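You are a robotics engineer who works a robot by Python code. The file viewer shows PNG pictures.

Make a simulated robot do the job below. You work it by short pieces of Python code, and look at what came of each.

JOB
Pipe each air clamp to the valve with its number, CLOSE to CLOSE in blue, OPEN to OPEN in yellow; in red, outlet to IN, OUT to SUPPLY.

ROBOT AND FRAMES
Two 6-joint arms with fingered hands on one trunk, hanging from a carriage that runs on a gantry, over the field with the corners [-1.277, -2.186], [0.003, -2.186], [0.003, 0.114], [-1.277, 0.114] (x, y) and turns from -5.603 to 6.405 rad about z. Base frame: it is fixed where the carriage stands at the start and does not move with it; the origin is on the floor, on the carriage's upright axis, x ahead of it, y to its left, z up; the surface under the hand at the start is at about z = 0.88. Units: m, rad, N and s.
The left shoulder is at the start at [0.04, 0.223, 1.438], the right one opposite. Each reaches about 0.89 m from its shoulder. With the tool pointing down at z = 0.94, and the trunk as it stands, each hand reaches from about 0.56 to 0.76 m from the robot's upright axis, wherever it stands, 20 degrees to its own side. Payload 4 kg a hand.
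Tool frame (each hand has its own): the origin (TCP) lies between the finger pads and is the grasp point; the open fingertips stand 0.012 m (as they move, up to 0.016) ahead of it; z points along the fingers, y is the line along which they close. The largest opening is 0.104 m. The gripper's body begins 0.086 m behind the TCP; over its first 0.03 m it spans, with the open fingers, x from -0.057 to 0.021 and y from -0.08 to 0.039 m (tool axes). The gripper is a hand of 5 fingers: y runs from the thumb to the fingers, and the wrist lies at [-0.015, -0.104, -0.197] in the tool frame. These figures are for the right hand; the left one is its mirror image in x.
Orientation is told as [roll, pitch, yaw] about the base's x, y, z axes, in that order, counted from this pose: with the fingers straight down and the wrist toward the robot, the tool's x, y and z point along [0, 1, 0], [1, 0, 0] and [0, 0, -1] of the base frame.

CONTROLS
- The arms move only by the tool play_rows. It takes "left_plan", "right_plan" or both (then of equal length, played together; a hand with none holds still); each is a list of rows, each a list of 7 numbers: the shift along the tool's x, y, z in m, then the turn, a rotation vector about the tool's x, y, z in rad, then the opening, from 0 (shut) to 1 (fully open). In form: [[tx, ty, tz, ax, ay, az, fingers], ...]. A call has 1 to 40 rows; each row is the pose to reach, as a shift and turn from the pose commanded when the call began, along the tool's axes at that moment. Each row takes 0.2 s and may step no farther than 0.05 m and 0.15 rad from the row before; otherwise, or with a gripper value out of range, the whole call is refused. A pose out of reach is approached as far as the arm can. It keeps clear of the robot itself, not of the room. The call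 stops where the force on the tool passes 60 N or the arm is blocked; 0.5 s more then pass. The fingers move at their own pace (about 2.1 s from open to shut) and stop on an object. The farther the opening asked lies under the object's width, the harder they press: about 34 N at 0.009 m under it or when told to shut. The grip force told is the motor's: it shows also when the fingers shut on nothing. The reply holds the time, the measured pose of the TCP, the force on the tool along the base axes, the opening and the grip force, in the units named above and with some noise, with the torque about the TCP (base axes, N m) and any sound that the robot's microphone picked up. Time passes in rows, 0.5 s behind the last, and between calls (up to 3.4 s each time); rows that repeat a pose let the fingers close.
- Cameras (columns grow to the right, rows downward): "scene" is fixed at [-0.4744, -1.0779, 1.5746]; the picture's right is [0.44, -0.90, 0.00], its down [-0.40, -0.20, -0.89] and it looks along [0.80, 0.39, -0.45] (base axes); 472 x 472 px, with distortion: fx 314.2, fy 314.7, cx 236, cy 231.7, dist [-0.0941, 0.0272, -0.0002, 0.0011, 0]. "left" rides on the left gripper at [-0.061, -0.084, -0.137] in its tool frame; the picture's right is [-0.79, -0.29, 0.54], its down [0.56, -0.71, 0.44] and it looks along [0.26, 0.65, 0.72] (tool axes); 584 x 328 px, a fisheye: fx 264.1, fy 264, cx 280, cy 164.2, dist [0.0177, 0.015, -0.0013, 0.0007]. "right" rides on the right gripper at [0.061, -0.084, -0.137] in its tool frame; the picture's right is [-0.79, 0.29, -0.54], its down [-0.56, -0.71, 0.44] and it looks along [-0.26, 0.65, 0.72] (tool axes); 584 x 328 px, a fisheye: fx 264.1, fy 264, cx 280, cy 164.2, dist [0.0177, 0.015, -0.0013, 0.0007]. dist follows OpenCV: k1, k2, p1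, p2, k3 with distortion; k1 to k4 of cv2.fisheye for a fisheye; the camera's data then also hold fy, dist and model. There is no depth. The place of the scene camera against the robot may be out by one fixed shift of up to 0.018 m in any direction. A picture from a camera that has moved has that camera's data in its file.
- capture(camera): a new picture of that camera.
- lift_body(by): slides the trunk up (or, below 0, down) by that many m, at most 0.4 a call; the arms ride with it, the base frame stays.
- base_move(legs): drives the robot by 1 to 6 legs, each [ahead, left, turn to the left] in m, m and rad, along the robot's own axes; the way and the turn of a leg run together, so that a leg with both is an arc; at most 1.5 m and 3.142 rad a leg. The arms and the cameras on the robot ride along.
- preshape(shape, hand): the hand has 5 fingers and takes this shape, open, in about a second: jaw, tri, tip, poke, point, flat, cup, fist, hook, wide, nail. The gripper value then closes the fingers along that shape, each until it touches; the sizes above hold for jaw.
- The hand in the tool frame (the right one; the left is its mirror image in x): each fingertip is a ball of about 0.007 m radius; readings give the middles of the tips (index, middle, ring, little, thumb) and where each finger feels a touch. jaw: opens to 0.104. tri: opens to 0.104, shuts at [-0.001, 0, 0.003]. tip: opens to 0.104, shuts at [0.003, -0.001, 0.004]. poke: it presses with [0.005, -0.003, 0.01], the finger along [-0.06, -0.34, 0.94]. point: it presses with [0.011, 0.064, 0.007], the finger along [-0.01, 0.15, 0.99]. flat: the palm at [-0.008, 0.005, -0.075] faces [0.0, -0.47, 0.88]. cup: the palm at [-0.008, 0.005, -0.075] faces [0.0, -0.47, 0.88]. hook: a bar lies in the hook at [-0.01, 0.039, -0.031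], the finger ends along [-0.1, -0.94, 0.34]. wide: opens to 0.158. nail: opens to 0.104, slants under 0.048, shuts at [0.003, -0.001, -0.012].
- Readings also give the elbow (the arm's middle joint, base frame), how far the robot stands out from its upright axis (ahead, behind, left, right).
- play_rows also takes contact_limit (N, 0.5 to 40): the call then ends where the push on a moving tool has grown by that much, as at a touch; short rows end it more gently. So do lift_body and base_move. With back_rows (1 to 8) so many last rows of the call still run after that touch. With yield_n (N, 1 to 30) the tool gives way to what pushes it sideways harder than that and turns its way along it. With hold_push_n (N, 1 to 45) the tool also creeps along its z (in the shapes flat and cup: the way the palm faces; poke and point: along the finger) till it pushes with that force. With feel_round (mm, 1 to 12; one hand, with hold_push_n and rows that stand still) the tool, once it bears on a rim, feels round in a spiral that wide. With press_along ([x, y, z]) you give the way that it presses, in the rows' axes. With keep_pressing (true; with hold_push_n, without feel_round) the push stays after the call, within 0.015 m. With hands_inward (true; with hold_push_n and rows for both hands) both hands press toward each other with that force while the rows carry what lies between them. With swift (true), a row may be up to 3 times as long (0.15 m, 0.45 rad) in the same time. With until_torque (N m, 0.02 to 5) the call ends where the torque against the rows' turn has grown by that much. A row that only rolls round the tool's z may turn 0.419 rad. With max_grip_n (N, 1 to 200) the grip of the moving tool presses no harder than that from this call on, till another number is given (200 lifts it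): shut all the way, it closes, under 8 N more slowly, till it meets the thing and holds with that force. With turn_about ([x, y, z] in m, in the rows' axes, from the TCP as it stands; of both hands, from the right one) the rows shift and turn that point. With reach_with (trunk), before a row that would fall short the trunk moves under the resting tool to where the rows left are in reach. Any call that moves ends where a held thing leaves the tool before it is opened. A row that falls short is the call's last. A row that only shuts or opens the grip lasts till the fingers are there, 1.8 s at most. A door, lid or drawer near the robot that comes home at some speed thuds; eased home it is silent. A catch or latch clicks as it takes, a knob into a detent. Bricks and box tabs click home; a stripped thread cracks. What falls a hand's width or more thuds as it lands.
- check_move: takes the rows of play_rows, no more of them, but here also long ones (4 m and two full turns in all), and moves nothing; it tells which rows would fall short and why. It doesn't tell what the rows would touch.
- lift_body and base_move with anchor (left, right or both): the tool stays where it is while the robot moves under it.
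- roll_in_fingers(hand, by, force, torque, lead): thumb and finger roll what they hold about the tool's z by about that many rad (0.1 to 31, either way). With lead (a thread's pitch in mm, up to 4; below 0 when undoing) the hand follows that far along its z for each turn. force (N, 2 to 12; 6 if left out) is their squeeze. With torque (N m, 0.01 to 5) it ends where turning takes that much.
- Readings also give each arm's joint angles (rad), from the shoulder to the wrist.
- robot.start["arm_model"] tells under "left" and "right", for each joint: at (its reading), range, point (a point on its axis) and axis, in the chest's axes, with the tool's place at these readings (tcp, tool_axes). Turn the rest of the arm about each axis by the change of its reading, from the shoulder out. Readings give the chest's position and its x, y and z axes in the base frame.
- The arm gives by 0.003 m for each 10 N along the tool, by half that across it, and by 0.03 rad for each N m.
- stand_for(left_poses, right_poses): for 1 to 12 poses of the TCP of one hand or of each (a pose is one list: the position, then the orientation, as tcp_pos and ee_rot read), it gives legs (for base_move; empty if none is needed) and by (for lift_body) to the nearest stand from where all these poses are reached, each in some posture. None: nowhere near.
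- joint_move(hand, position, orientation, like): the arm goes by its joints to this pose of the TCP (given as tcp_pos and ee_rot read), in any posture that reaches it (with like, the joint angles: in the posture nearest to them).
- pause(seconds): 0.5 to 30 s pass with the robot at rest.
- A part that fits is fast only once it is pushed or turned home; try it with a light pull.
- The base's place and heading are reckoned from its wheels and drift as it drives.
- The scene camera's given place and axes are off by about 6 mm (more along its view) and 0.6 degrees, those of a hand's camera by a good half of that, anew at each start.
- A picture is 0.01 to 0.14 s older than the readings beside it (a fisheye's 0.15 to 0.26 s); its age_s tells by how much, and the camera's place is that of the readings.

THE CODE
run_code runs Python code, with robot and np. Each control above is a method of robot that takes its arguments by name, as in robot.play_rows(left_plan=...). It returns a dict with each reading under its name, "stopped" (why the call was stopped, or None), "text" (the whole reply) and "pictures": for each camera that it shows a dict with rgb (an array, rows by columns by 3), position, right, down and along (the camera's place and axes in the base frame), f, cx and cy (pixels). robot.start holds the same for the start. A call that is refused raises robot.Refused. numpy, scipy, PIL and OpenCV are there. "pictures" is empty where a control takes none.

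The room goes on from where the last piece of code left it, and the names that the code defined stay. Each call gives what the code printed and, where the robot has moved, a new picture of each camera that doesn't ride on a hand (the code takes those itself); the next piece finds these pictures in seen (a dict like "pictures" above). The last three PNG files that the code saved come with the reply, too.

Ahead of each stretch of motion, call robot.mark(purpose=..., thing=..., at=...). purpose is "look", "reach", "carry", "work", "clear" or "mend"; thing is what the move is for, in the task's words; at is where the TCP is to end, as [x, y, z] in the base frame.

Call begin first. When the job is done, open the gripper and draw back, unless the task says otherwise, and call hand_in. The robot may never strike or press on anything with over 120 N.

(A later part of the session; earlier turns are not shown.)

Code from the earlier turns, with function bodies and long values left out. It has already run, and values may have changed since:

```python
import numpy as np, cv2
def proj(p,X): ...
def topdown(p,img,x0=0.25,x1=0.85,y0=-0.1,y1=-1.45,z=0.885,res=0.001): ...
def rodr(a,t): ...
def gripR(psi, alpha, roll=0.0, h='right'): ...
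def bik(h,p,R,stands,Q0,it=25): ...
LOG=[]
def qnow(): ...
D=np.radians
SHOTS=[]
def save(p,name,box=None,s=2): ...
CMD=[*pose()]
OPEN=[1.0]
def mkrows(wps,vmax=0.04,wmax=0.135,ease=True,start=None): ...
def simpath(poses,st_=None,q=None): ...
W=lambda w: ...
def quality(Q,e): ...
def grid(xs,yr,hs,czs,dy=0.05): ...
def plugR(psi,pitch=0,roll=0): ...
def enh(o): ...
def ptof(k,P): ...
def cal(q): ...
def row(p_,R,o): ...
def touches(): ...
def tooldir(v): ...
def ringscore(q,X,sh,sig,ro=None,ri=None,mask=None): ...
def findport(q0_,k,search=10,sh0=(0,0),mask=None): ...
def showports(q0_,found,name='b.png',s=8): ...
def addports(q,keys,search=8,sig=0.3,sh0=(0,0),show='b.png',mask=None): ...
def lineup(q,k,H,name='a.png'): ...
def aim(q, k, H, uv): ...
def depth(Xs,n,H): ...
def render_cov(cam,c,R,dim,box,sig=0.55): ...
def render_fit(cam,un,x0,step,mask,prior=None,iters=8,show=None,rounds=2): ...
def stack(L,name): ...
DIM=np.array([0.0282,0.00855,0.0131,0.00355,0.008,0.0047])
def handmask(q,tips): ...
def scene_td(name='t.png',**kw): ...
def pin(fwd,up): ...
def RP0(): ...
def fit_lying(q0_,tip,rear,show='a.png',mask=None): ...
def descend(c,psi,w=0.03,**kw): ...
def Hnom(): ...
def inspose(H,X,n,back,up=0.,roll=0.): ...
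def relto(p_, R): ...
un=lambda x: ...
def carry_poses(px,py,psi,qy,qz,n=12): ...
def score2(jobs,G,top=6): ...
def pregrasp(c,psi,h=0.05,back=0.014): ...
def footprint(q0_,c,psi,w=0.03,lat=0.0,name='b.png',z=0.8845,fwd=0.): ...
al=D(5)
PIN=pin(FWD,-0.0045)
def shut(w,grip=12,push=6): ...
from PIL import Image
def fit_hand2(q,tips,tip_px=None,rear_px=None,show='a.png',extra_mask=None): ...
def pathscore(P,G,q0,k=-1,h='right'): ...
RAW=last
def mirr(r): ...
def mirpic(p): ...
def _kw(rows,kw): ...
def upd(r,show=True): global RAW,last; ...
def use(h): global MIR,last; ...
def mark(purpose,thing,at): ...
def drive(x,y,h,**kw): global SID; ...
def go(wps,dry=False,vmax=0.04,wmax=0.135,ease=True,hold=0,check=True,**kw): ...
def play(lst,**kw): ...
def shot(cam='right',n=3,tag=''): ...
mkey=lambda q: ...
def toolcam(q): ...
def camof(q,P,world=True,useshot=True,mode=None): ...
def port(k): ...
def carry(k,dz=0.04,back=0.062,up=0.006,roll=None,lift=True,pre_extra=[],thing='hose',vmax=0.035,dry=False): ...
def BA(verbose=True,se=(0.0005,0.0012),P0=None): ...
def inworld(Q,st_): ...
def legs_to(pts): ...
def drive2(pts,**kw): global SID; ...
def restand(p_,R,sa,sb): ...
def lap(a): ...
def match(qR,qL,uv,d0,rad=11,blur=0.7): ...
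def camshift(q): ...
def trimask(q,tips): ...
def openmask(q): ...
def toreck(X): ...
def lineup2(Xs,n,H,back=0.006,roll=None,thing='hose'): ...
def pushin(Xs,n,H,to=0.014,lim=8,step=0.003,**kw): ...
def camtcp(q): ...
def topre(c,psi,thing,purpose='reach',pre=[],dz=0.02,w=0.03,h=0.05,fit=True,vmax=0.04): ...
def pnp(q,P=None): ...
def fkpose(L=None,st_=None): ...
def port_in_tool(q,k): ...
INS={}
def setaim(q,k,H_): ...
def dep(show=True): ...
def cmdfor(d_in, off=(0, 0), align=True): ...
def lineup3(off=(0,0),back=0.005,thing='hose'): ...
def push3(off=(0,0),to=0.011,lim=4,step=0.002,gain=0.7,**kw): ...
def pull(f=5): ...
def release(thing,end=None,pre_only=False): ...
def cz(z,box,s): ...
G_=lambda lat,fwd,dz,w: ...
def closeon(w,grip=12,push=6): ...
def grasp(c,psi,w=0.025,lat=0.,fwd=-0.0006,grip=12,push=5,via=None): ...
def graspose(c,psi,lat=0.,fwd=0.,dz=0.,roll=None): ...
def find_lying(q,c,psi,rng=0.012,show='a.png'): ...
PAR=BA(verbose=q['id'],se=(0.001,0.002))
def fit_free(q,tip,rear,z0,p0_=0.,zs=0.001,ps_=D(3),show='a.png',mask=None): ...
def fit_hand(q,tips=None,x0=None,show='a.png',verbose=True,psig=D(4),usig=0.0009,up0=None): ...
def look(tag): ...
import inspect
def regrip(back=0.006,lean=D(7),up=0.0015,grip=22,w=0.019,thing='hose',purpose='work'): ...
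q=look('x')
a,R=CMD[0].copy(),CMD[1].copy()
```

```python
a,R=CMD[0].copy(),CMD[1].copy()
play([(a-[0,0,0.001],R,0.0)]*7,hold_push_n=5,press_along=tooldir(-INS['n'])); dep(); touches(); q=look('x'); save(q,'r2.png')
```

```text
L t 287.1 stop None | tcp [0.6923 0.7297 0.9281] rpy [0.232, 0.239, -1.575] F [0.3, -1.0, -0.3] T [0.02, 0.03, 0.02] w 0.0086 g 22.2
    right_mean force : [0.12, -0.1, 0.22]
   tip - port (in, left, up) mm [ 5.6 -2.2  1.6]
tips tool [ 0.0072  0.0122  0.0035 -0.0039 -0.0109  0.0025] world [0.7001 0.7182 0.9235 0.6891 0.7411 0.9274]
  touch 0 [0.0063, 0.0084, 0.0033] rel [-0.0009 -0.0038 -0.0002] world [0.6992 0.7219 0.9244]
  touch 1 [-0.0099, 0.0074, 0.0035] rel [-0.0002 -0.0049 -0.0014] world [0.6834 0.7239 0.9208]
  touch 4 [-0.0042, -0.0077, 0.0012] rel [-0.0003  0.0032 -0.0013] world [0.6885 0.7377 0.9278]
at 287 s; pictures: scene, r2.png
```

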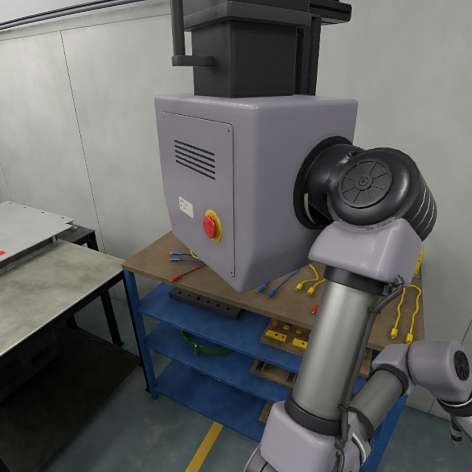

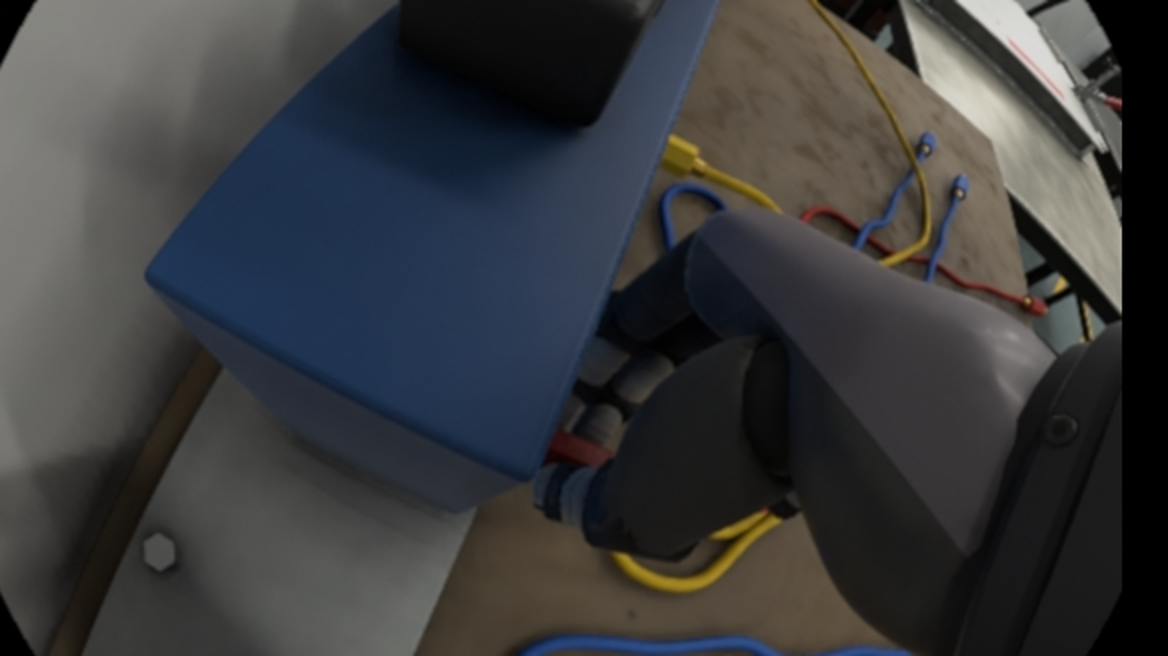

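```python
a,R=CMD[0].copy(),CMD[1].copy(); FK_in=fkpose(st_=INS['st']); b=a-INS['n']*0.03
mark('mend','red hose plug out of SUPPLY',b); go([(b,R,0.0)],vmax=0.012,hold=2,check=False); touches(); q=look('SUP2'); save(q,'r2.png')
H=fit_hand(q,x0=[-0.003,0,0.001,0,D(-9),0.2],psig=D(12))
```

```text
L t 288.5 stop None | tcp [0.6637 0.7299 0.9276] rpy [0.236, 0.242, -1.576] F [0.2, 0.1, 0.1] T [0.01, -0.02, 0.04] w 0.0086 g 22.2
    right_mean force : [0.33, -0.0, -0.19]
tips tool [ 0.006   0.0124  0.0042 -0.0048 -0.011   0.0016] world [0.6705 0.7185 0.922  0.6595 0.7412 0.9276]
  touch 0 [0.0069, 0.007, 0.0028] rel [ 0.0009 -0.0054 -0.0014] world [0.671  0.7233 0.9248]
  touch 1 [-0.0103, 0.0085, 0.0036] rel [-0.0005 -0.0046 -0.0008] world [0.6545 0.7231 0.9198]
  touch 4 [-0.0037, -0.0076, 0.0019] rel [0.0011 0.0034 0.0003] world [0.6606 0.7379 0.9268]
in hand fwd,lat,up [-6.6 -0.2  1.9] yaw,pitch,roll [ 4.  -1.1 10.8] rms 4.1 | prior lat -0.3 up 1.9 | tip off [-6.7  1.8  1.3] [248.2 212.8]
at 289 s; pictures: scene, r2.png, a.png
```

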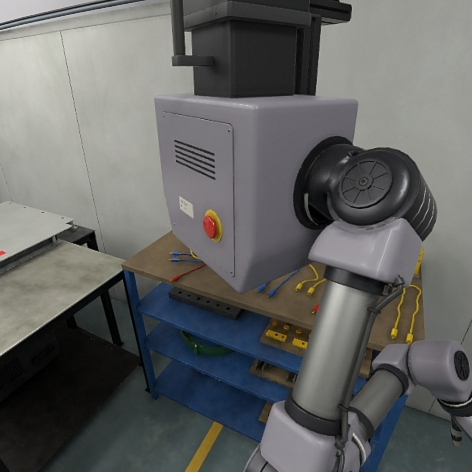

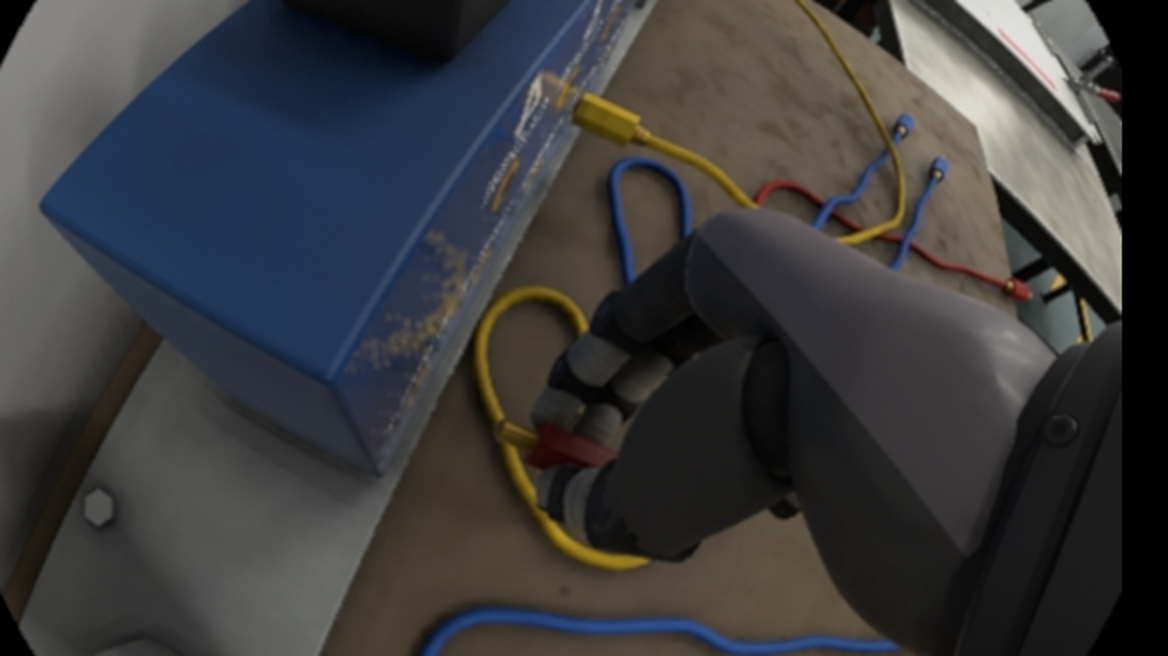

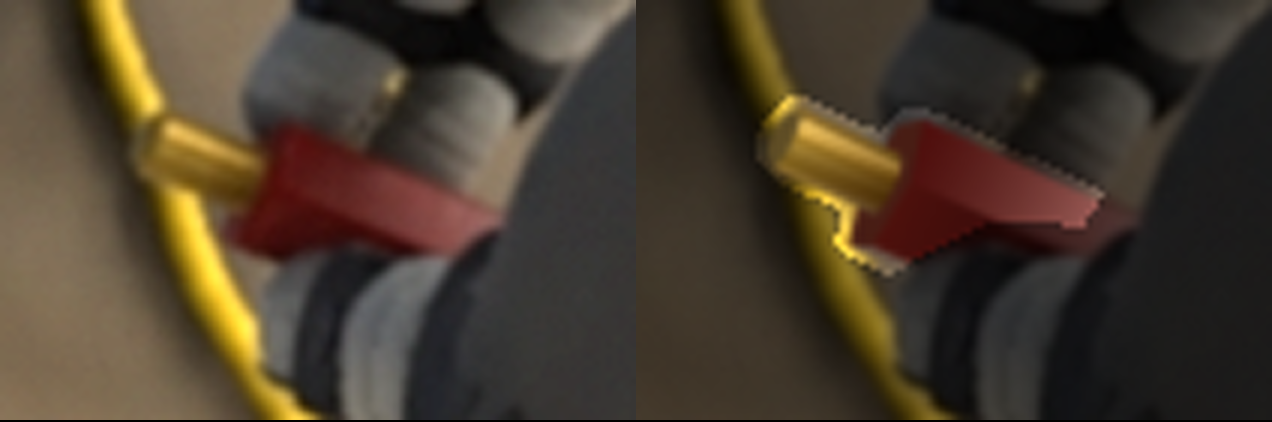

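```python
print([(i,s.get('tag'),s['sid']) for i,s in enumerate(SHOTS)][-40:])
qs=[s for s in SHOTS if s.get('tag') in ('SUP','released','SUP2')]
ims=[]
for s in qs:
    qc=camof(s,PAR) if 's%d'%s['sid'] in PAR else cal(s)
    mv=np.array([1,s.get('mir',1),1.]); 
    for k in ('v2O','c2O'):
        X=ptof(k,PAR)*mv; uv=proj(qc,X)
        if not(20<uv[0]<560 and 10<uv[1]<318): continue
        box=(int(uv[0])-25,max(0,int(uv[1])-25),int(uv[0])+55,max(0,int(uv[1])-25)+60); im=cz(s,box,7).copy()
        for dd,col in ((0,(255,255,255)),(0.0043,(0,255,0)),(0.0282,(255,255,255)),(0.0325,(0,255,0))):
            u=proj(qc,X-[dd,0,0]); cv2.circle(im,(int((u[0]-box[0]+0.5)*7),int((u[1]-box[1]+0.5)*7)),3,col,-1)
        cv2.putText(im,s['tag']+' '+k,(5,20),0,0.6,(255,255,255)); ims.append(cv2.resize(im,(560,420)))
print(len(ims)); 
while len(ims)%2: ims.append(ims[0]*0)
Image.fromarray(np.vstack([np.hstack(ims[i:i+2]) for i in range(0,len(ims),2)])).save('a.png')
```

```text
[(54, 'pre', 3), (55, 'shut', 3), (56, 'shut', 3), (57, 'v2O', 3), (58, 'lined', 3), (59, 'pushed', 3), (60, 'back', 3), (61, 'dropped', 3), (62, 'pre', 3), (63, 'shut', 3), (64, 'v2O', 3), (65, 'pushed', 3), (66, 'released', 3), (67, 'pre', 3), (68, 'aside', 3), (69, 'shut', 3), (70, 'shut', 3), (71, 'shut', 3), (72, 'drag', 3), (73, 'pre', 3), (74, 'shut', 3), (75, 'drag', 3), (76, 'pre', 3), (77, 'shut', 3), (78, 'drag', 3), (79, 'shut', 3), (80, 'open', 3), (81, 'shut', 3), (82, 'lift', 3), (83, 'drag', 4), (84, 'SUP', 4), (85, 'pre', 4), (86, 'down', 4), (87, 'lift', 4), (88, 'SUP', 4), (89, 'atSUP', 4), (90, 'regrip', 4), (91, 'x', 4), (92, 'x', 4), (93, 'SUP2', 4)]
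5
at 289 s; pictures: a.png
```

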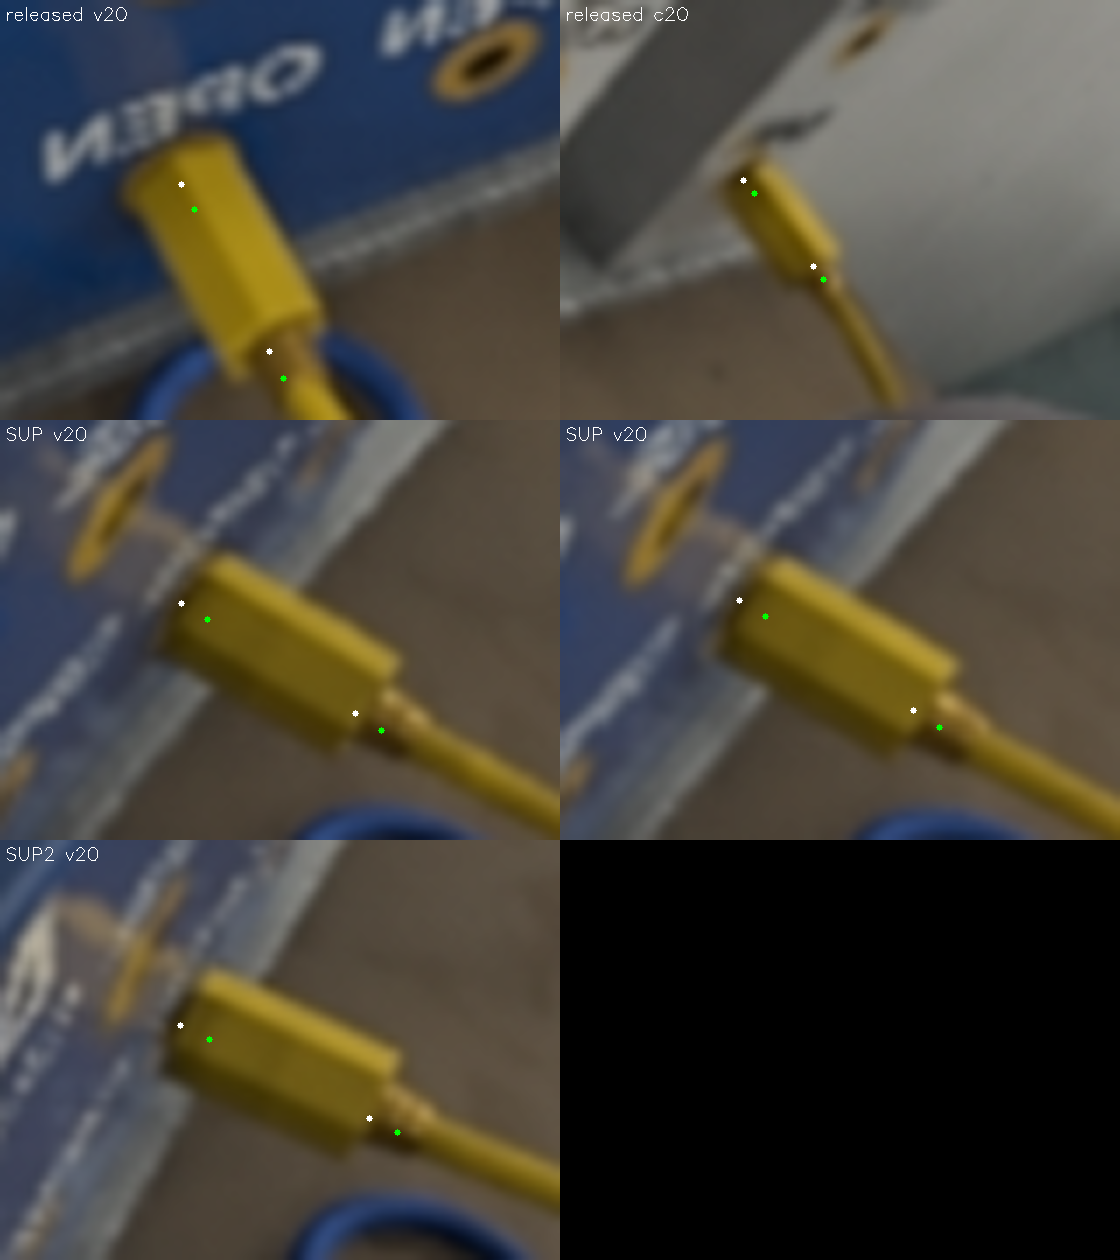

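```python
Hold=INS['H']; INS['H']=H
a,R=FK_in; v=a+R@H['tip']-INS['X']; print('at pull',np.array([v@INS['n'],v@INS['l'],v@INS['z']])*1000, 'axis',R@H['d']); dep()
print(np.degrees(H['x'][3:]))
```

```text
at pull [0.3546 1.07   1.5249] axis [0.9897 0.0367 0.1385]
   tip - port (in, left, up) mm [-29.7   1.7   2.3]
[ 4.0451 -1.1156 10.7894]
at 289 s; pictures: none, as the robot has not moved
```

```python
def Hof(x):
    x=np.array(x,float); B=RP0(); R=B@plugR(x[3],x[4],0)@rodr([1,0,0],x[5]); c=PIN+B@x[:3]; return dict(x=x,c=c,R=R,tip=c+R[:,0]*(DIM[0]/2+DIM[2]),d=R[:,0])
H=Hof([-0.0066,-0.0002,0.0019,0,D(-8),0.2]); INS['H']=H; print(proj(toolcam(q),H['tip'])); dep()
a,R=CMD[0].copy(),CMD[1].copy(); nn=INS['n']; mark('work','red hose plug into SUPPLY',a+nn*0.038)
go([(a+nn*0.025,R,0.0)],vmax=0.015,check=False); dep(); push3(to=0.011,lim=4,gain=0); touches()
```

```text
[247.5652 212.2061]
   tip - port (in, left, up) mm [-29.4   0.6  -1.3]
L t 289.6 stop None | tcp [0.6878 0.7314 0.929 ] rpy [0.236, 0.242, -1.576] F [0.2, 0.2, -0.1] T [0.01, 0.04, 0.01] w 0.0086 g 22.3
   tip - port (in, left, up) mm [-2.9 -0.7 -0.1]
L t 291.4 stop stopped in row 6 (left hand): the force on the tool changed by as much as was asked; the commanded pose now lies on the row's line, as far along as the tool got | tcp [0.6958 0.7291 0.9263] rpy [0.227, 0.238, -1.578] F [-1.9, -1.7, -0.2] T [-0.01, 0.02, -0.02] w 0.0087 g 22.1
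    stopped in row 6 (left hand) : the force on the tool changed by as much as was asked; the commanded pose now lies on the row's line, as far along as the tool got
   tip - port (in, left, up) mm [ 3.8 -0.9 -2.3]
tips tool [ 0.006   0.0124  0.0042 -0.0048 -0.011   0.0016] world [0.7025 0.7176 0.9207 0.6916 0.7404 0.9263]
  touch 0 [0.0058, 0.0069, 0.004] rel [-0.0002 -0.0055 -0.0002] world [0.7023 0.723  0.9222]
  touch 1 [-0.0101, 0.0087, 0.0035] rel [ 0.0003 -0.0041 -0.0006] world [0.6867 0.7221 0.9187]
  touch 4 [-0.0046, -0.0073, 0.0015] rel [ 0.0002  0.0037 -0.0001] world [0.6917 0.7368 0.9256]
at 291 s; pictures: scene
```

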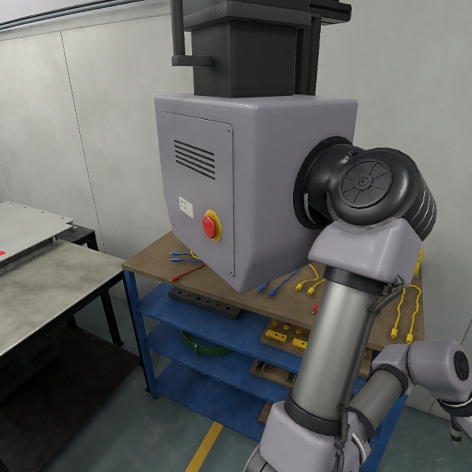

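```python
push3(to=0.012,lim=6,gain=0); touches()
```

```text
L t 293.1 stop stopped in row 5 (left hand): the force on the tool changed by as much as was asked; the commanded pose now lies on the row's line, as far along as the tool got | tcp [0.6978 0.7299 0.9261] rpy [0.228, 0.242, -1.581] F [-4.1, -1.2, 1.1] T [0.02, 0.03, -0.06] w 0.009 g 21.9
    stopped in row 5 (left hand) : the force on the tool changed by as much as was asked; the commanded pose now lies on the row's line, as far along as the tool got
   tip - port (in, left, up) mm [ 7.3 -0.9 -1.3]
tips tool [ 0.0064  0.0107  0.0034 -0.0045 -0.0124  0.0015] world [0.7047 0.7199 0.9217 0.6939 0.7426 0.9267]
  touch 0 [0.006, 0.0074, 0.0028] rel [-0.0004 -0.0033 -0.0006] world [0.7042 0.723  0.923 ]
  touch 1 [-0.0097, 0.008, 0.0038] rel [ 0.0005 -0.0044 -0.0006] world [0.6891 0.7236 0.9185]
  touch 4 [-0.0043, -0.0077, 0.0024] rel [0.0002 0.0047 0.0009] world [0.6942 0.7382 0.9247]
at 293 s; pictures: scene
```

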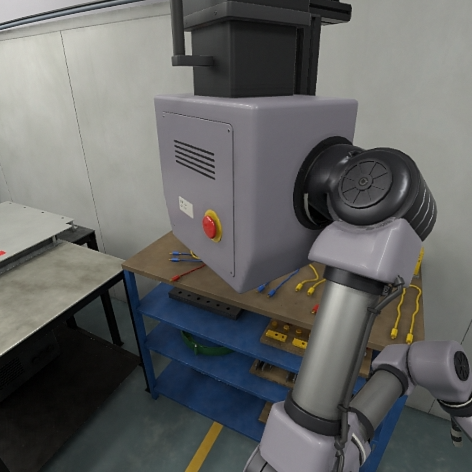

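```python
a,R=CMD[0].copy(),CMD[1].copy(); nn=INS['n']; a1=a+nn*0.003+[0,0,0.0005]; b=a1-nn*0.0085
play([(a+nn*0.0015,R,0.0),(a1,R,0.0),(a1,R,0.0),(a1,R,0.0)]); dep(); touches()
```

```text
L t 293.9 stop None | tcp [0.6982 0.73   0.9262] rpy [0.228, 0.241, -1.575] F [-6.6, -2.9, -0.4] T [-0.0, 0.05, -0.05] w 0.009 g 21.8
    right_mean force : [-7.95, -1.62, -0.59]
   tip - port (in, left, up) mm [ 8.   0.1 -1.7]
tips tool [ 0.0062  0.0118  0.0034 -0.0046 -0.0107  0.0024] world [0.705  0.719  0.9215 0.6943 0.7412 0.9255]
  touch 0 [0.0064, 0.0062, 0.0032] rel [ 0.0002 -0.0056 -0.0002] world [0.7051 0.7243 0.9231]
  touch 1 [-0.0095, 0.0074, 0.004] rel [ 0.0007 -0.005  -0.0004] world [0.6898 0.7243 0.9186]
  touch 4 [-0.0048, -0.007, 0.0021] rel [-0.0002  0.0037 -0.0003] world [0.694  0.7376 0.9248]
at 294 s; pictures: scene
```

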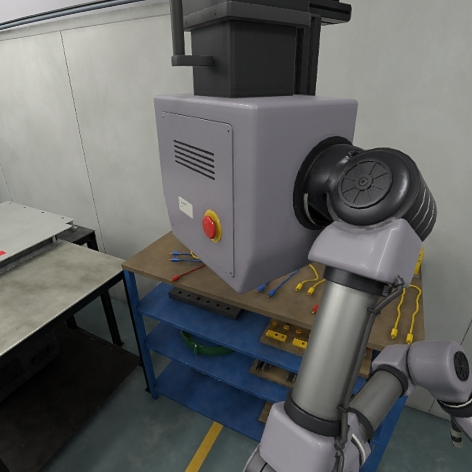

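```python
a,R=CMD[0].copy(),CMD[1].copy(); nn=INS['n']; b=a-nn*0.0085+INS['l']*(-0.0005); w=W(0.019)
mark('work','red hose plug into SUPPLY',b+nn*0.006)
play([(a-nn*0.001,R,w),(a-nn*0.002,R,w),(b,R,w),(b-nn*0.003,R,w),(b-nn*0.001,R,w),(b,R,w),(b,R,0.0),(b,R,0.0),(b,R,0.0),(b,R,0.0)],max_grip_n=20); dep(); touches()
```

```text
L t 296.9 stop None | tcp [0.6936 0.7304 0.9287] rpy [0.235, 0.243, -1.57] F [0.2, -0.7, -0.2] T [-0.02, -0.03, 0.04] w 0.007 g 20.0
    right_mean force : [0.18, -0.92, -0.15]
   tip - port (in, left, up) mm [2.4 0.6 0.2]
tips tool [ 0.006   0.0124  0.0038 -0.0004 -0.0115  0.0025] world [0.7003 0.7189 0.9235 0.6938 0.7422 0.929 ]
  touch 0 [0.0075, 0.0079, 0.005] rel [ 0.0015 -0.0045  0.0012] world [0.7021 0.7235 0.9238]
  touch 1 [-0.0096, 0.008, 0.0046] rel [ 0.0006 -0.0044  0.0002] world [0.6853 0.7242 0.9203]
  touch 4 [-0.0, -0.0066, 0.003] rel [0.0004 0.0049 0.0005] world [0.6943 0.7375 0.9275]
at 297 s; pictures: scene
```

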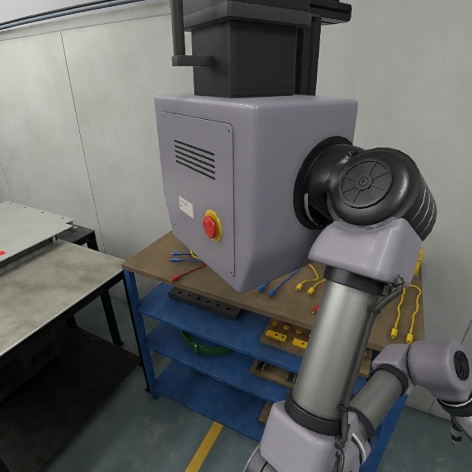

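```python
a,R=CMD[0].copy(),CMD[1].copy()
play([(a+nn*0.002+[0,0,0.0008],R,0.0),(a+nn*0.003+[0,0,0.0016],R,0.0)]+[(a+nn*0.003+[0,0,0.002],R,0.0)]*6,hold_push_n=15,press_along=tooldir(INS['n'])); dep(); touches()
```

```text
L t 298.8 stop None | tcp [0.696  0.7302 0.9284] rpy [0.22, 0.241, -1.575] F [-14.2, -1.7, 1.7] T [-0.0, 0.03, 0.02] w 0.0073 g 20.4
    right_mean force : [-14.61, -1.58, 2.82]
   tip - port (in, left, up) mm [ 7.5 -1.3  0.4]
tips tool [ 0.006   0.0112  0.0038 -0.0021 -0.0122  0.0029] world [0.7026 0.7199 0.9234 0.6946 0.7428 0.9281]
  touch 0 [0.0057, 0.0075, 0.0038] rel [-0.0003 -0.0037  0.    ] world [0.7024 0.7235 0.9242]
  touch 1 [-0.01, 0.0075, 0.004] rel [ 0.0002 -0.0049 -0.0004] world [0.6871 0.7244 0.9207]
  touch 4 [-0.0018, -0.0083, 0.0025] rel [ 0.0003  0.0039 -0.0004] world [0.6948 0.7389 0.9276]
at 299 s; pictures: scene
```

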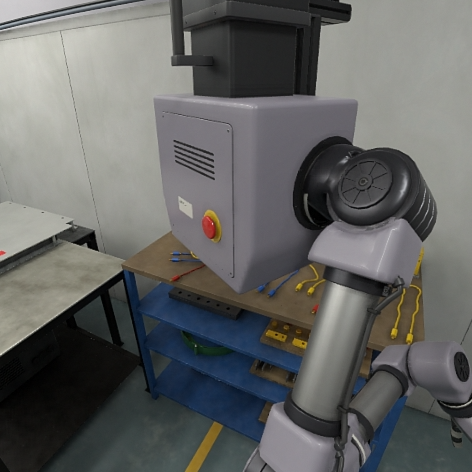

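```python
a,R=CMD[0].copy(),CMD[1].copy()
play([(a,R,0.0)]*3,hold_push_n=18,feel_round=2,press_along=tooldir(INS['n'])); dep(); touches()
```

```text
L t 315.3 stop None | tcp [0.6982 0.729  0.9297] rpy [0.194, 0.256, -1.572] F [-5.0, 0.5, -0.6] T [-0.02, -0.01, 0.08] w 0.0065 g 20.2
    right_mean force : [-6.07, 0.26, 1.47]
    the left tool went since the first touch : [0.0023, 0.0005, 0.0014]
   tip - port (in, left, up) mm [ 8.1 -1.2  0.6]
tips tool [ 0.006   0.0112  0.0038 -0.0003 -0.0132  0.0026] world [0.7048 0.7188 0.9244 0.6984 0.7424 0.9305]
  touch 0 [0.006, 0.0069, 0.0038] rel [ 0.     -0.0043  0.    ] world [0.7048 0.723  0.9255]
  touch 1 [-0.0099, 0.006, 0.0043] rel [ 0.0005 -0.0043 -0.0009] world [0.6893 0.7248 0.9223]
  touch 4 [-0.0002, -0.0086, 0.0028] rel [0.0001 0.0046 0.0002] world [0.6986 0.738  0.9292]
at 315 s; pictures: scene
```

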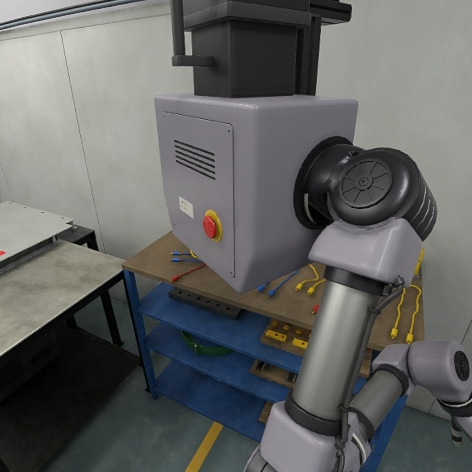

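```python
print([l for l in RAW['text'].split('\n') if not l.startswith(('left_','right_'))])
a,R=CMD[0].copy(),CMD[1].copy()
play([(a,R,0.0)]*7,hold_push_n=15,press_along=tooldir(INS['n'])); dep(); touches()
```

```text
['time: 315.3', "left joints allow a turn about the tool's z of: [3.142, -0.698]", 'the left tool went since the first touch: [0.0023, 0.0005, 0.0014]', 'trunk travel left (down, up): [-0.611, 0.189]', 'robot x, y, heading: [-0.0158, -0.8621, -0.513]', 'stands out: [0.632, 0.208, 0.517, 0.461]', 'chest position: [-0.0158, -0.8609, 1.4386]', 'chest axes: [[0.8725, -0.4885, -0.0005], [0.4885, 0.8725, -0.0005], [0.0007, 0.0002, 1.0]]']
L t 316.8 stop None | tcp [0.6997 0.7286 0.9288] rpy [0.188, 0.256, -1.574] F [-14.4, 1.8, 5.5] T [0.02, 0.03, -0.0] w 0.0062 g 20.2
    right_mean force : [-11.82, 1.41, 4.07]
   tip - port (in, left, up) mm [10.2 -2.2 -0.3]
tips tool [ 0.0061  0.0095  0.0036 -0.0011 -0.0136  0.0031] world [0.7063 0.72   0.9241 0.6992 0.7426 0.9291]
  touch 0 [0.0063, 0.006, 0.0043] rel [ 0.0002 -0.0035  0.0007] world [0.7067 0.7235 0.9243]
  touch 1 [-0.0099, 0.0058, 0.0043] rel [ 0.0005 -0.0045 -0.0009] world [0.6908 0.7246 0.9215]
  touch 4 [-0.0011, -0.0086, 0.0037] rel [0.     0.005  0.0006] world [0.6993 0.7379 0.9273]
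at 317 s; pictures: scene
```

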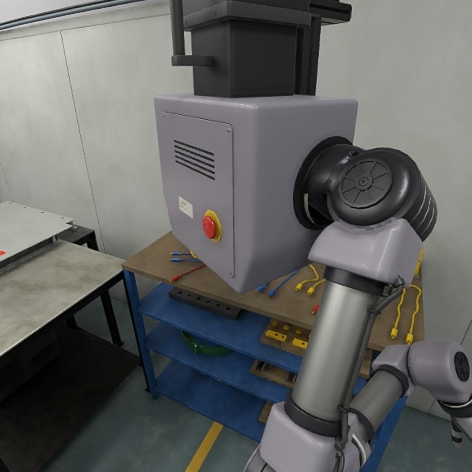

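```python
a,R=CMD[0].copy(),CMD[1].copy(); dv=np.array([0,0.001,0.0035])
play([(a+dv*0.33,R,0.0),(a+dv*0.66,R,0.0)]+[(a+dv,R,0.0)]*5,hold_push_n=16,press_along=tooldir(INS['n'])); dep(); touches()
```

```text
L t 318.5 stop None | tcp [0.7019 0.7275 0.9305] rpy [0.184, 0.253, -1.578] F [-15.7, -0.7, -0.2] T [0.04, 0.05, -0.05] w 0.0062 g 20.2
    right_mean force : [-14.12, -0.26, -0.55]
   tip - port (in, left, up) mm [12.1 -1.9  1.2]
tips tool [ 0.0057  0.0114  0.0044 -0.0004 -0.0128  0.0024] world [0.7082 0.7172 0.9245 0.702  0.7405 0.9313]
  touch 0 [0.0085, 0.008, 0.0046] rel [ 0.0028 -0.0034  0.0002] world [0.711  0.7204 0.9256]
  touch 1 [-0.0104, 0.0054, 0.0038] rel [ 0.     -0.0049 -0.0014] world [0.6923 0.7238 0.9237]
  touch 4 [-0.0, -0.0084, 0.0027] rel [0.0004 0.0044 0.0003] world [0.7025 0.7363 0.93  ]
at 319 s; pictures: scene
```

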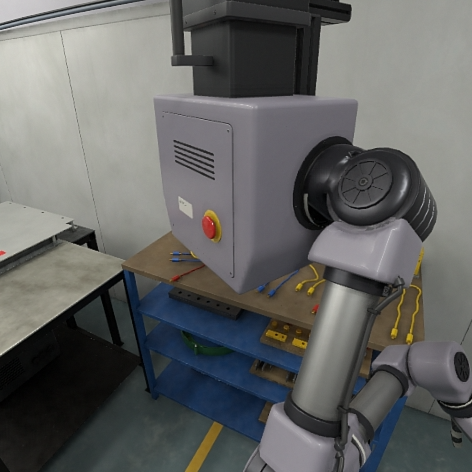

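```python
a,R=CMD[0].copy(),CMD[1].copy(); b=a-nn*0.0118+[0,0,-0.0048]; w=W(0.018)
play([(a-nn*0.005+[0,0,-0.003],R,0.0),(a-nn*0.006+[0,0,-0.004],R,w),(a-nn*0.007+[0,0,-0.0045],R,w),(b,R,w),(b-nn*0.001,R,w),(b,R,w),(b,R,0.0),(b,R,0.0),(b,R,0.0),(b,R,0.0)],max_grip_n=22); dep(); touches()
a,R=CMD[0].copy(),CMD[1].copy()
play([(a+nn*0.0012*i,R,0.0) for i in range(1,11)],yield_n=1,contact_limit=19); dep(); touches()
```

```text
L t 321.2 stop None | tcp [0.6981 0.7297 0.9284] rpy [0.196, 0.255, -1.573] F [0.0, -0.1, 0.9] T [0.01, 0.0, -0.03] w 0.0083 g 22.5
    right_mean force : [-0.25, -0.51, 0.31]
   tip - port (in, left, up) mm [ 6.4 -1.  -0.8]
tips tool [ 0.0057  0.0114  0.0044 -0.0008 -0.0127  0.0038] world [0.7045 0.7195 0.9224 0.6981 0.743  0.9278]
  touch 0 [0.0062, 0.0064, 0.0043] rel [ 0.0005 -0.005  -0.0001] world [0.705  0.7243 0.9239]
  touch 1 [-0.0101, 0.0066, 0.0024] rel [ 0.0004 -0.0043 -0.0012] world [0.6886 0.7244 0.9226]
  touch 4 [-0.0008, -0.008, 0.0038] rel [0.     0.0047 0.    ] world [0.6981 0.7384 0.9267]
L t 323.7 stop None | tcp [0.6995 0.7279 0.9275] rpy [0.223, 0.257, -1.571] F [-17.8, -0.9, 1.4] T [0.05, 0.08, -0.1] w 0.0083 g 21.7
    heard : snap
   tip - port (in, left, up) mm [12.4 -2.  -0.3]
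tips tool [ 0.0064  0.0104  0.0046 -0.0037 -0.0126  0.0019] world [0.7068 0.7186 0.9219 0.6963 0.7408 0.9281]
  touch 0 [0.0075, 0.0079, 0.0037] rel [ 0.0011 -0.0025 -0.0009] world [0.7076 0.7208 0.9236]
  touch 1 [-0.0096, 0.007, 0.0027] rel [ 0.0009 -0.0039 -0.0009] world [0.6907 0.7223 0.9211]
  touch 4 [-0.0026, -0.0088, 0.0036] rel [0.0011 0.0038 0.0017] world [0.6978 0.7374 0.9258]
at 324 s; pictures: scene
```

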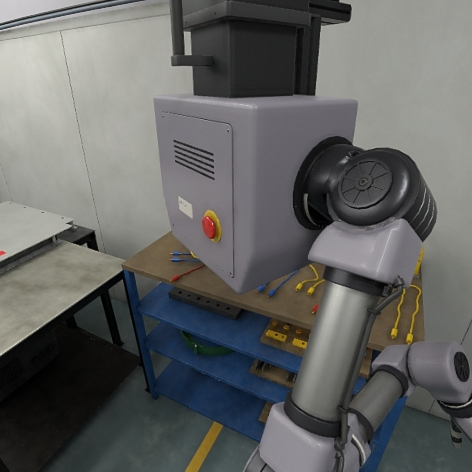

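```python
a,R=CMD[0].copy(),CMD[1].copy()
play([(a-nn*0.004+[0,0,-0.002],R,0.0)]+[(a-nn*0.007+[0,0,-0.004],R,0.0)]*5,hold_push_n=5,press_along=tooldir(-nn)); dep(); touches()
```

```text
L t 325.2 stop None | tcp [0.6971 0.7292 0.928 ] rpy [0.245, 0.261, -1.561] F [7.2, 0.7, 1.2] T [0.01, 0.02, 0.02] w 0.0082 g 21.9
    right_mean force : [7.88, 0.33, 0.43]
   tip - port (in, left, up) mm [ 4.2 -0.6 -0.6]
tips tool [ 0.0056  0.0103  0.0039 -0.0009 -0.0135  0.0033] world [0.7036 0.7199 0.923  0.6969 0.7431 0.9282]
  touch 0 [0.0066, 0.0063, 0.0038] rel [ 0.001  -0.004  -0.0001] world [0.7045 0.7237 0.9244]
  touch 1 [-0.011, 0.006, 0.0023] rel [-0.001  -0.004  -0.0017] world [0.687  0.7246 0.9217]
  touch 4 [-0.001, -0.0084, 0.0028] rel [-0.0001  0.0051 -0.0005] world [0.6967 0.7381 0.9273]
at 325 s; pictures: scene
```

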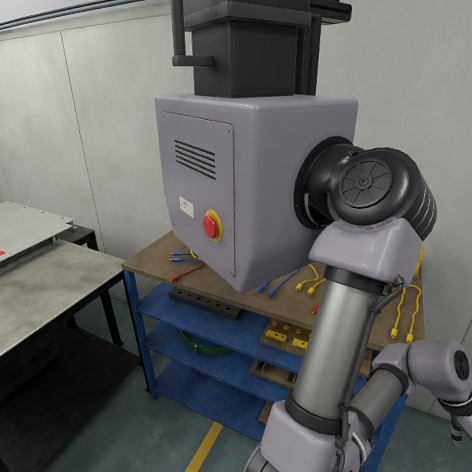

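```python
def release(thing,end=None,w=0.03,unload=0.004,vmax=0.035,pre=[]):
    a,R=CMD[0].copy(),CMD[1].copy(); nn=INS['n']
    e=end or (a-nn*0.07+[0,0,0.06],R,W(w)); mark('clear',thing,e[0])
    rows=[row(a+nn*unload*0.5,R,W(0.024))]*2
    r1,poses=mkrows([(a-nn*0.008+[0,0,0.020],R,W(w))]+pre+[e],vmax=vmax); r1=[r[:6]+[W(w)] for r in r1]
    o=simpath(poses); assert o[:,0].max()<0.003
    upd(robot.play_rows(**_kw(rows+r1+[r1[-1]],{}))); CMD[:]=poses[-1]; OPEN[0]=W(w)
    q=look('released'); save(q,'r2.png'); return q
e=(np.array([0.56,0.66,1.03]),gripR(D(30),al,0),W(0.03))
q=release('red hose in SUPPLY',e)
qc=cal(q); Image.fromarray(topdown(qc,q['rgb'],x0=0.25,x1=0.75,y0=0.85,y1=0.2,z=0.886,res=0.0006)).save('t.png')
```

```text
rows 10 max err 0.0000 min margin 0.17 max dq 0.18 end q [ 0.02  0.31  1.91 -0.35 -1.83  1.49]
L t 328.0 stop None | tcp [0.5557 0.6604 1.0312] rpy [0.079, -0.001, -1.057] F [-0.2, -0.0, -1.3] T [-0.0, -0.04, -0.0] w 0.0319 g 0.0
at 328 s; pictures: scene, r2.png, t.png
```

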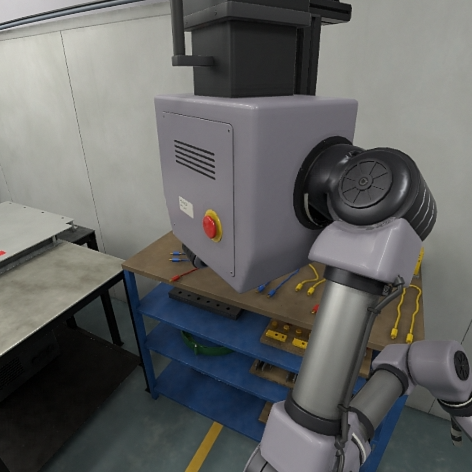

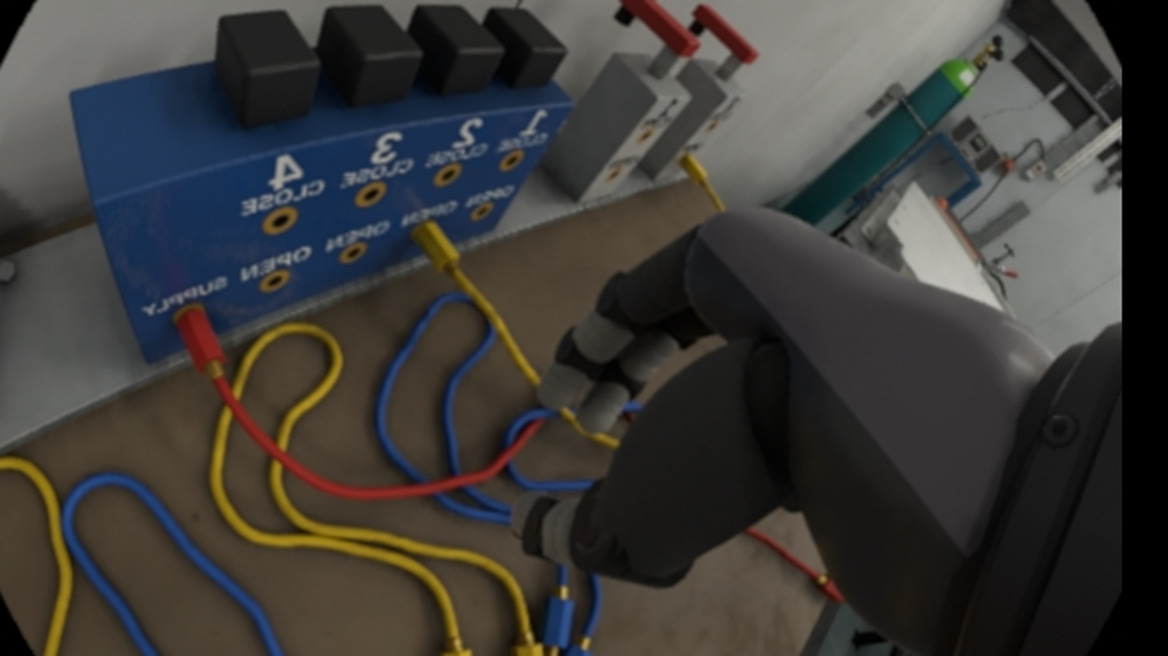

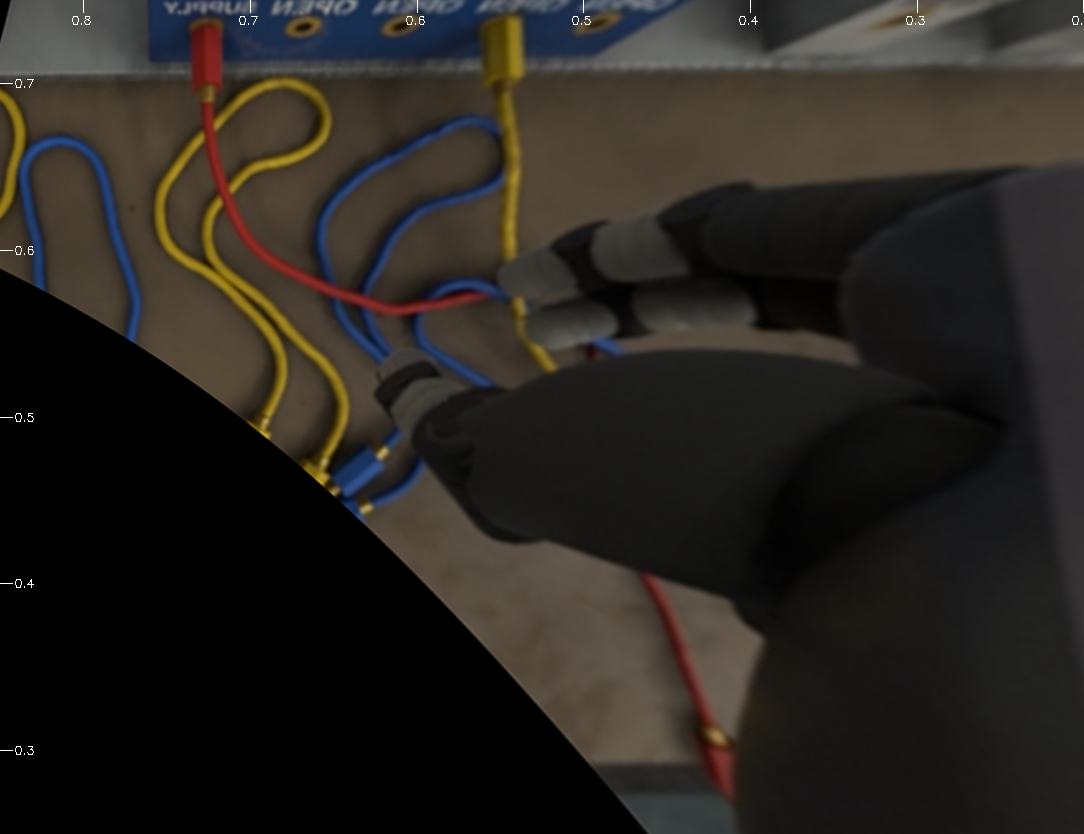

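```python
ims=[]
for s in [SHOTS[-1],SHOTS[93],SHOTS[92],SHOTS[88]]:
    ims.append(topdown(cal(s),s['rgb'],x0=0.25,x1=0.7,y0=0.7,y1=0.2,z=0.886,res=0.0008))
Image.fromarray(np.vstack([np.hstack(ims[:2]),np.hstack(ims[2:])])).save('t.png')
Image.fromarray(np.hstack([cz(SHOTS[-1],(230,170,350,260),6),cz(SHOTS[93],(365,60,485,150),6)])).save('a.png')
```

```text
at 328 s; pictures: t.png, a.png
```

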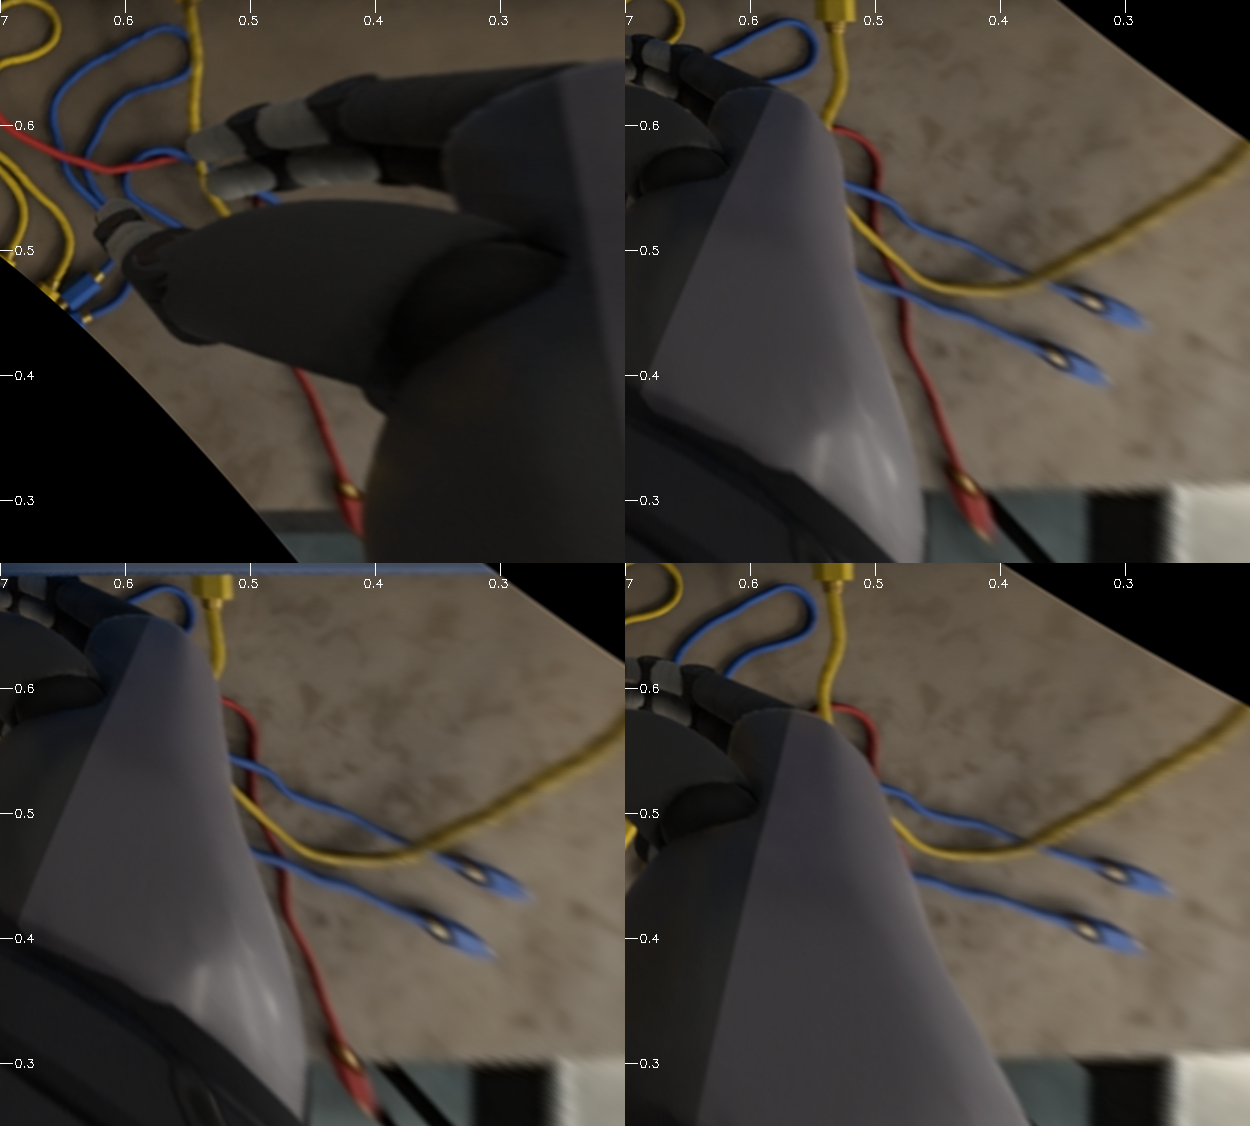

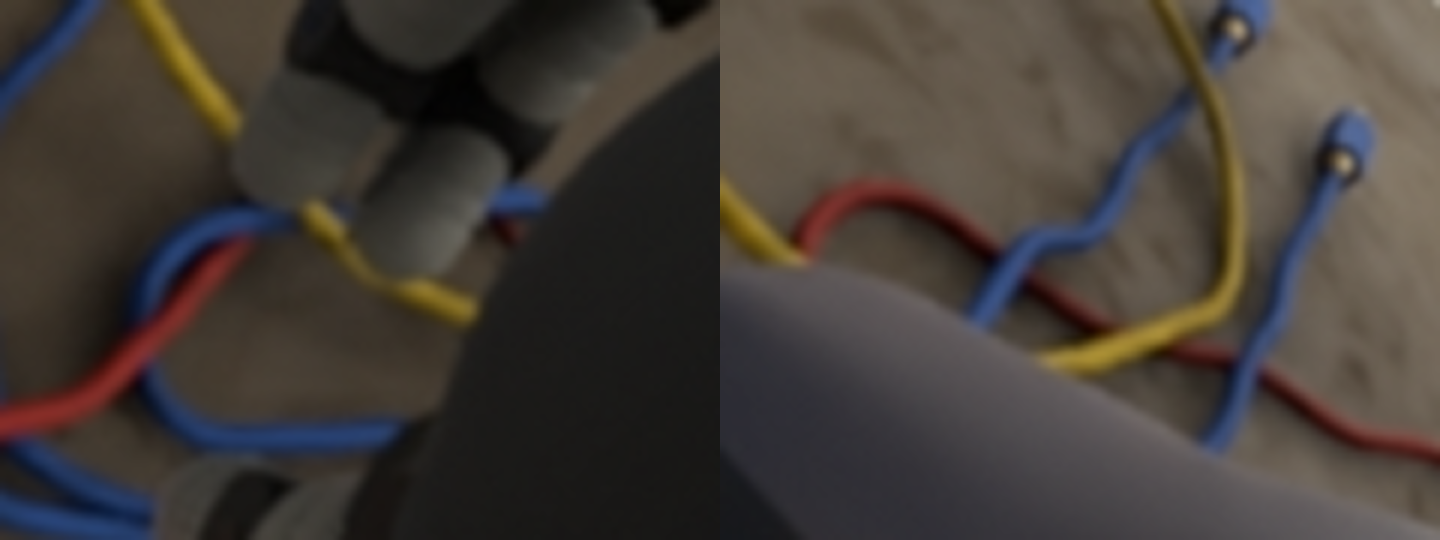

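```python
def chain(P,G,q0=None,it=14):
    Q=np.tile(qnow() if q0 is None else q0,(len(G),1)); m=[]
    for i,(p_,R_) in enumerate(P):
        Q,e=bik('right',p_,R_,G,Q,40 if i==0 else it); m.append(quality(Q,e))
    return np.array(m),Q
def seq(lst,n=5):
    # lst of (x,y,z,psi_deg,roll_deg); returns interpolated poses and the indices of the key ones
    P=[];I=[]
    for k,b in enumerate(lst):
        b=np.array(b,float)
        if k==0: L=[b]
        else:
            a=np.array(lst[k-1],float); m=max(1,int(np.ceil(max(abs(b[3]-a[3])/20,np.linalg.norm(b[:3]-a[:3])/0.06)))); L=[a+(b-a)*i/m for i in range(1,m+1)]
        P+=[(v[:3],gripR(D(v[3]),al,D(v[4]))) for v in L]; I.append(len(P)-1)
    return P,I
def scoreP(lst,G,top=6,q0=None):
    P,I=seq(lst); m,Q=chain(P,G,q0); mm=m.min(0)
    for i in np.argsort(-mm)[:top]: print(G[i],np.round(mm[i],2),np.round(m[I,i],2))
    return mm
G=grid([-0.012,-0.06],(0.35,0.85),(0.3,0.5,0.6),(1.438,),0.025)
_=scoreP([(0.40,0.31,0.95,65,0),(0.40,0.31,0.893,65,14),(0.39,0.43,0.95,35,14),(0.37,0.55,0.893,5,14),(0.37,0.55,0.97,30,0),(0.31,0.43,0.95,195,0),(0.30,0.425,0.893,195,14),(0.36,0.5,0.98,170,14)],G,10)
```

```text
[-0.06   0.725  0.3    1.438] 0.11 [0.17 0.52 0.43 0.26 0.11 0.31 0.48 0.4 ]
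[-0.06   0.7    0.3    1.438] 0.03 [0.29 0.57 0.4  0.19 0.03 0.36 0.48 0.32]
[-0.06   0.75   0.3    1.438] 0.03 [0.03 0.46 0.47 0.33 0.2  0.26 0.44 0.36]
[-0.06   0.625  0.5    1.438] 0.01 [0.14 0.42 0.34 0.18 0.01 0.17 0.42 0.27]
[-0.06   0.575  0.6    1.438] -0.15 [ 0.22  0.37  0.3   0.15 -0.15  0.17  0.37  0.24]
[-0.06   0.65   0.5    1.438] -0.2 [-0.2   0.33  0.37  0.24  0.07  0.03  0.39  0.27]
[-0.06   0.675  0.3    1.438] -0.21 [ 0.39  0.61  0.38  0.13 -0.21  0.41  0.4   0.24]
[-0.06   0.6    0.5    1.438] -0.23 [ 0.28  0.49  0.32  0.12 -0.23  0.27  0.42  0.29]
[-0.06   0.55   0.6    1.438] -0.27 [ 0.33  0.45  0.29  0.1  -0.27  0.27  0.38  0.27]
[-0.012  0.7    0.3    1.438] -0.28 [ 0.11  0.46  0.38  0.12 -0.28  0.23  0.43  0.26]
at 328 s; pictures: none, as the robot has not moved
```

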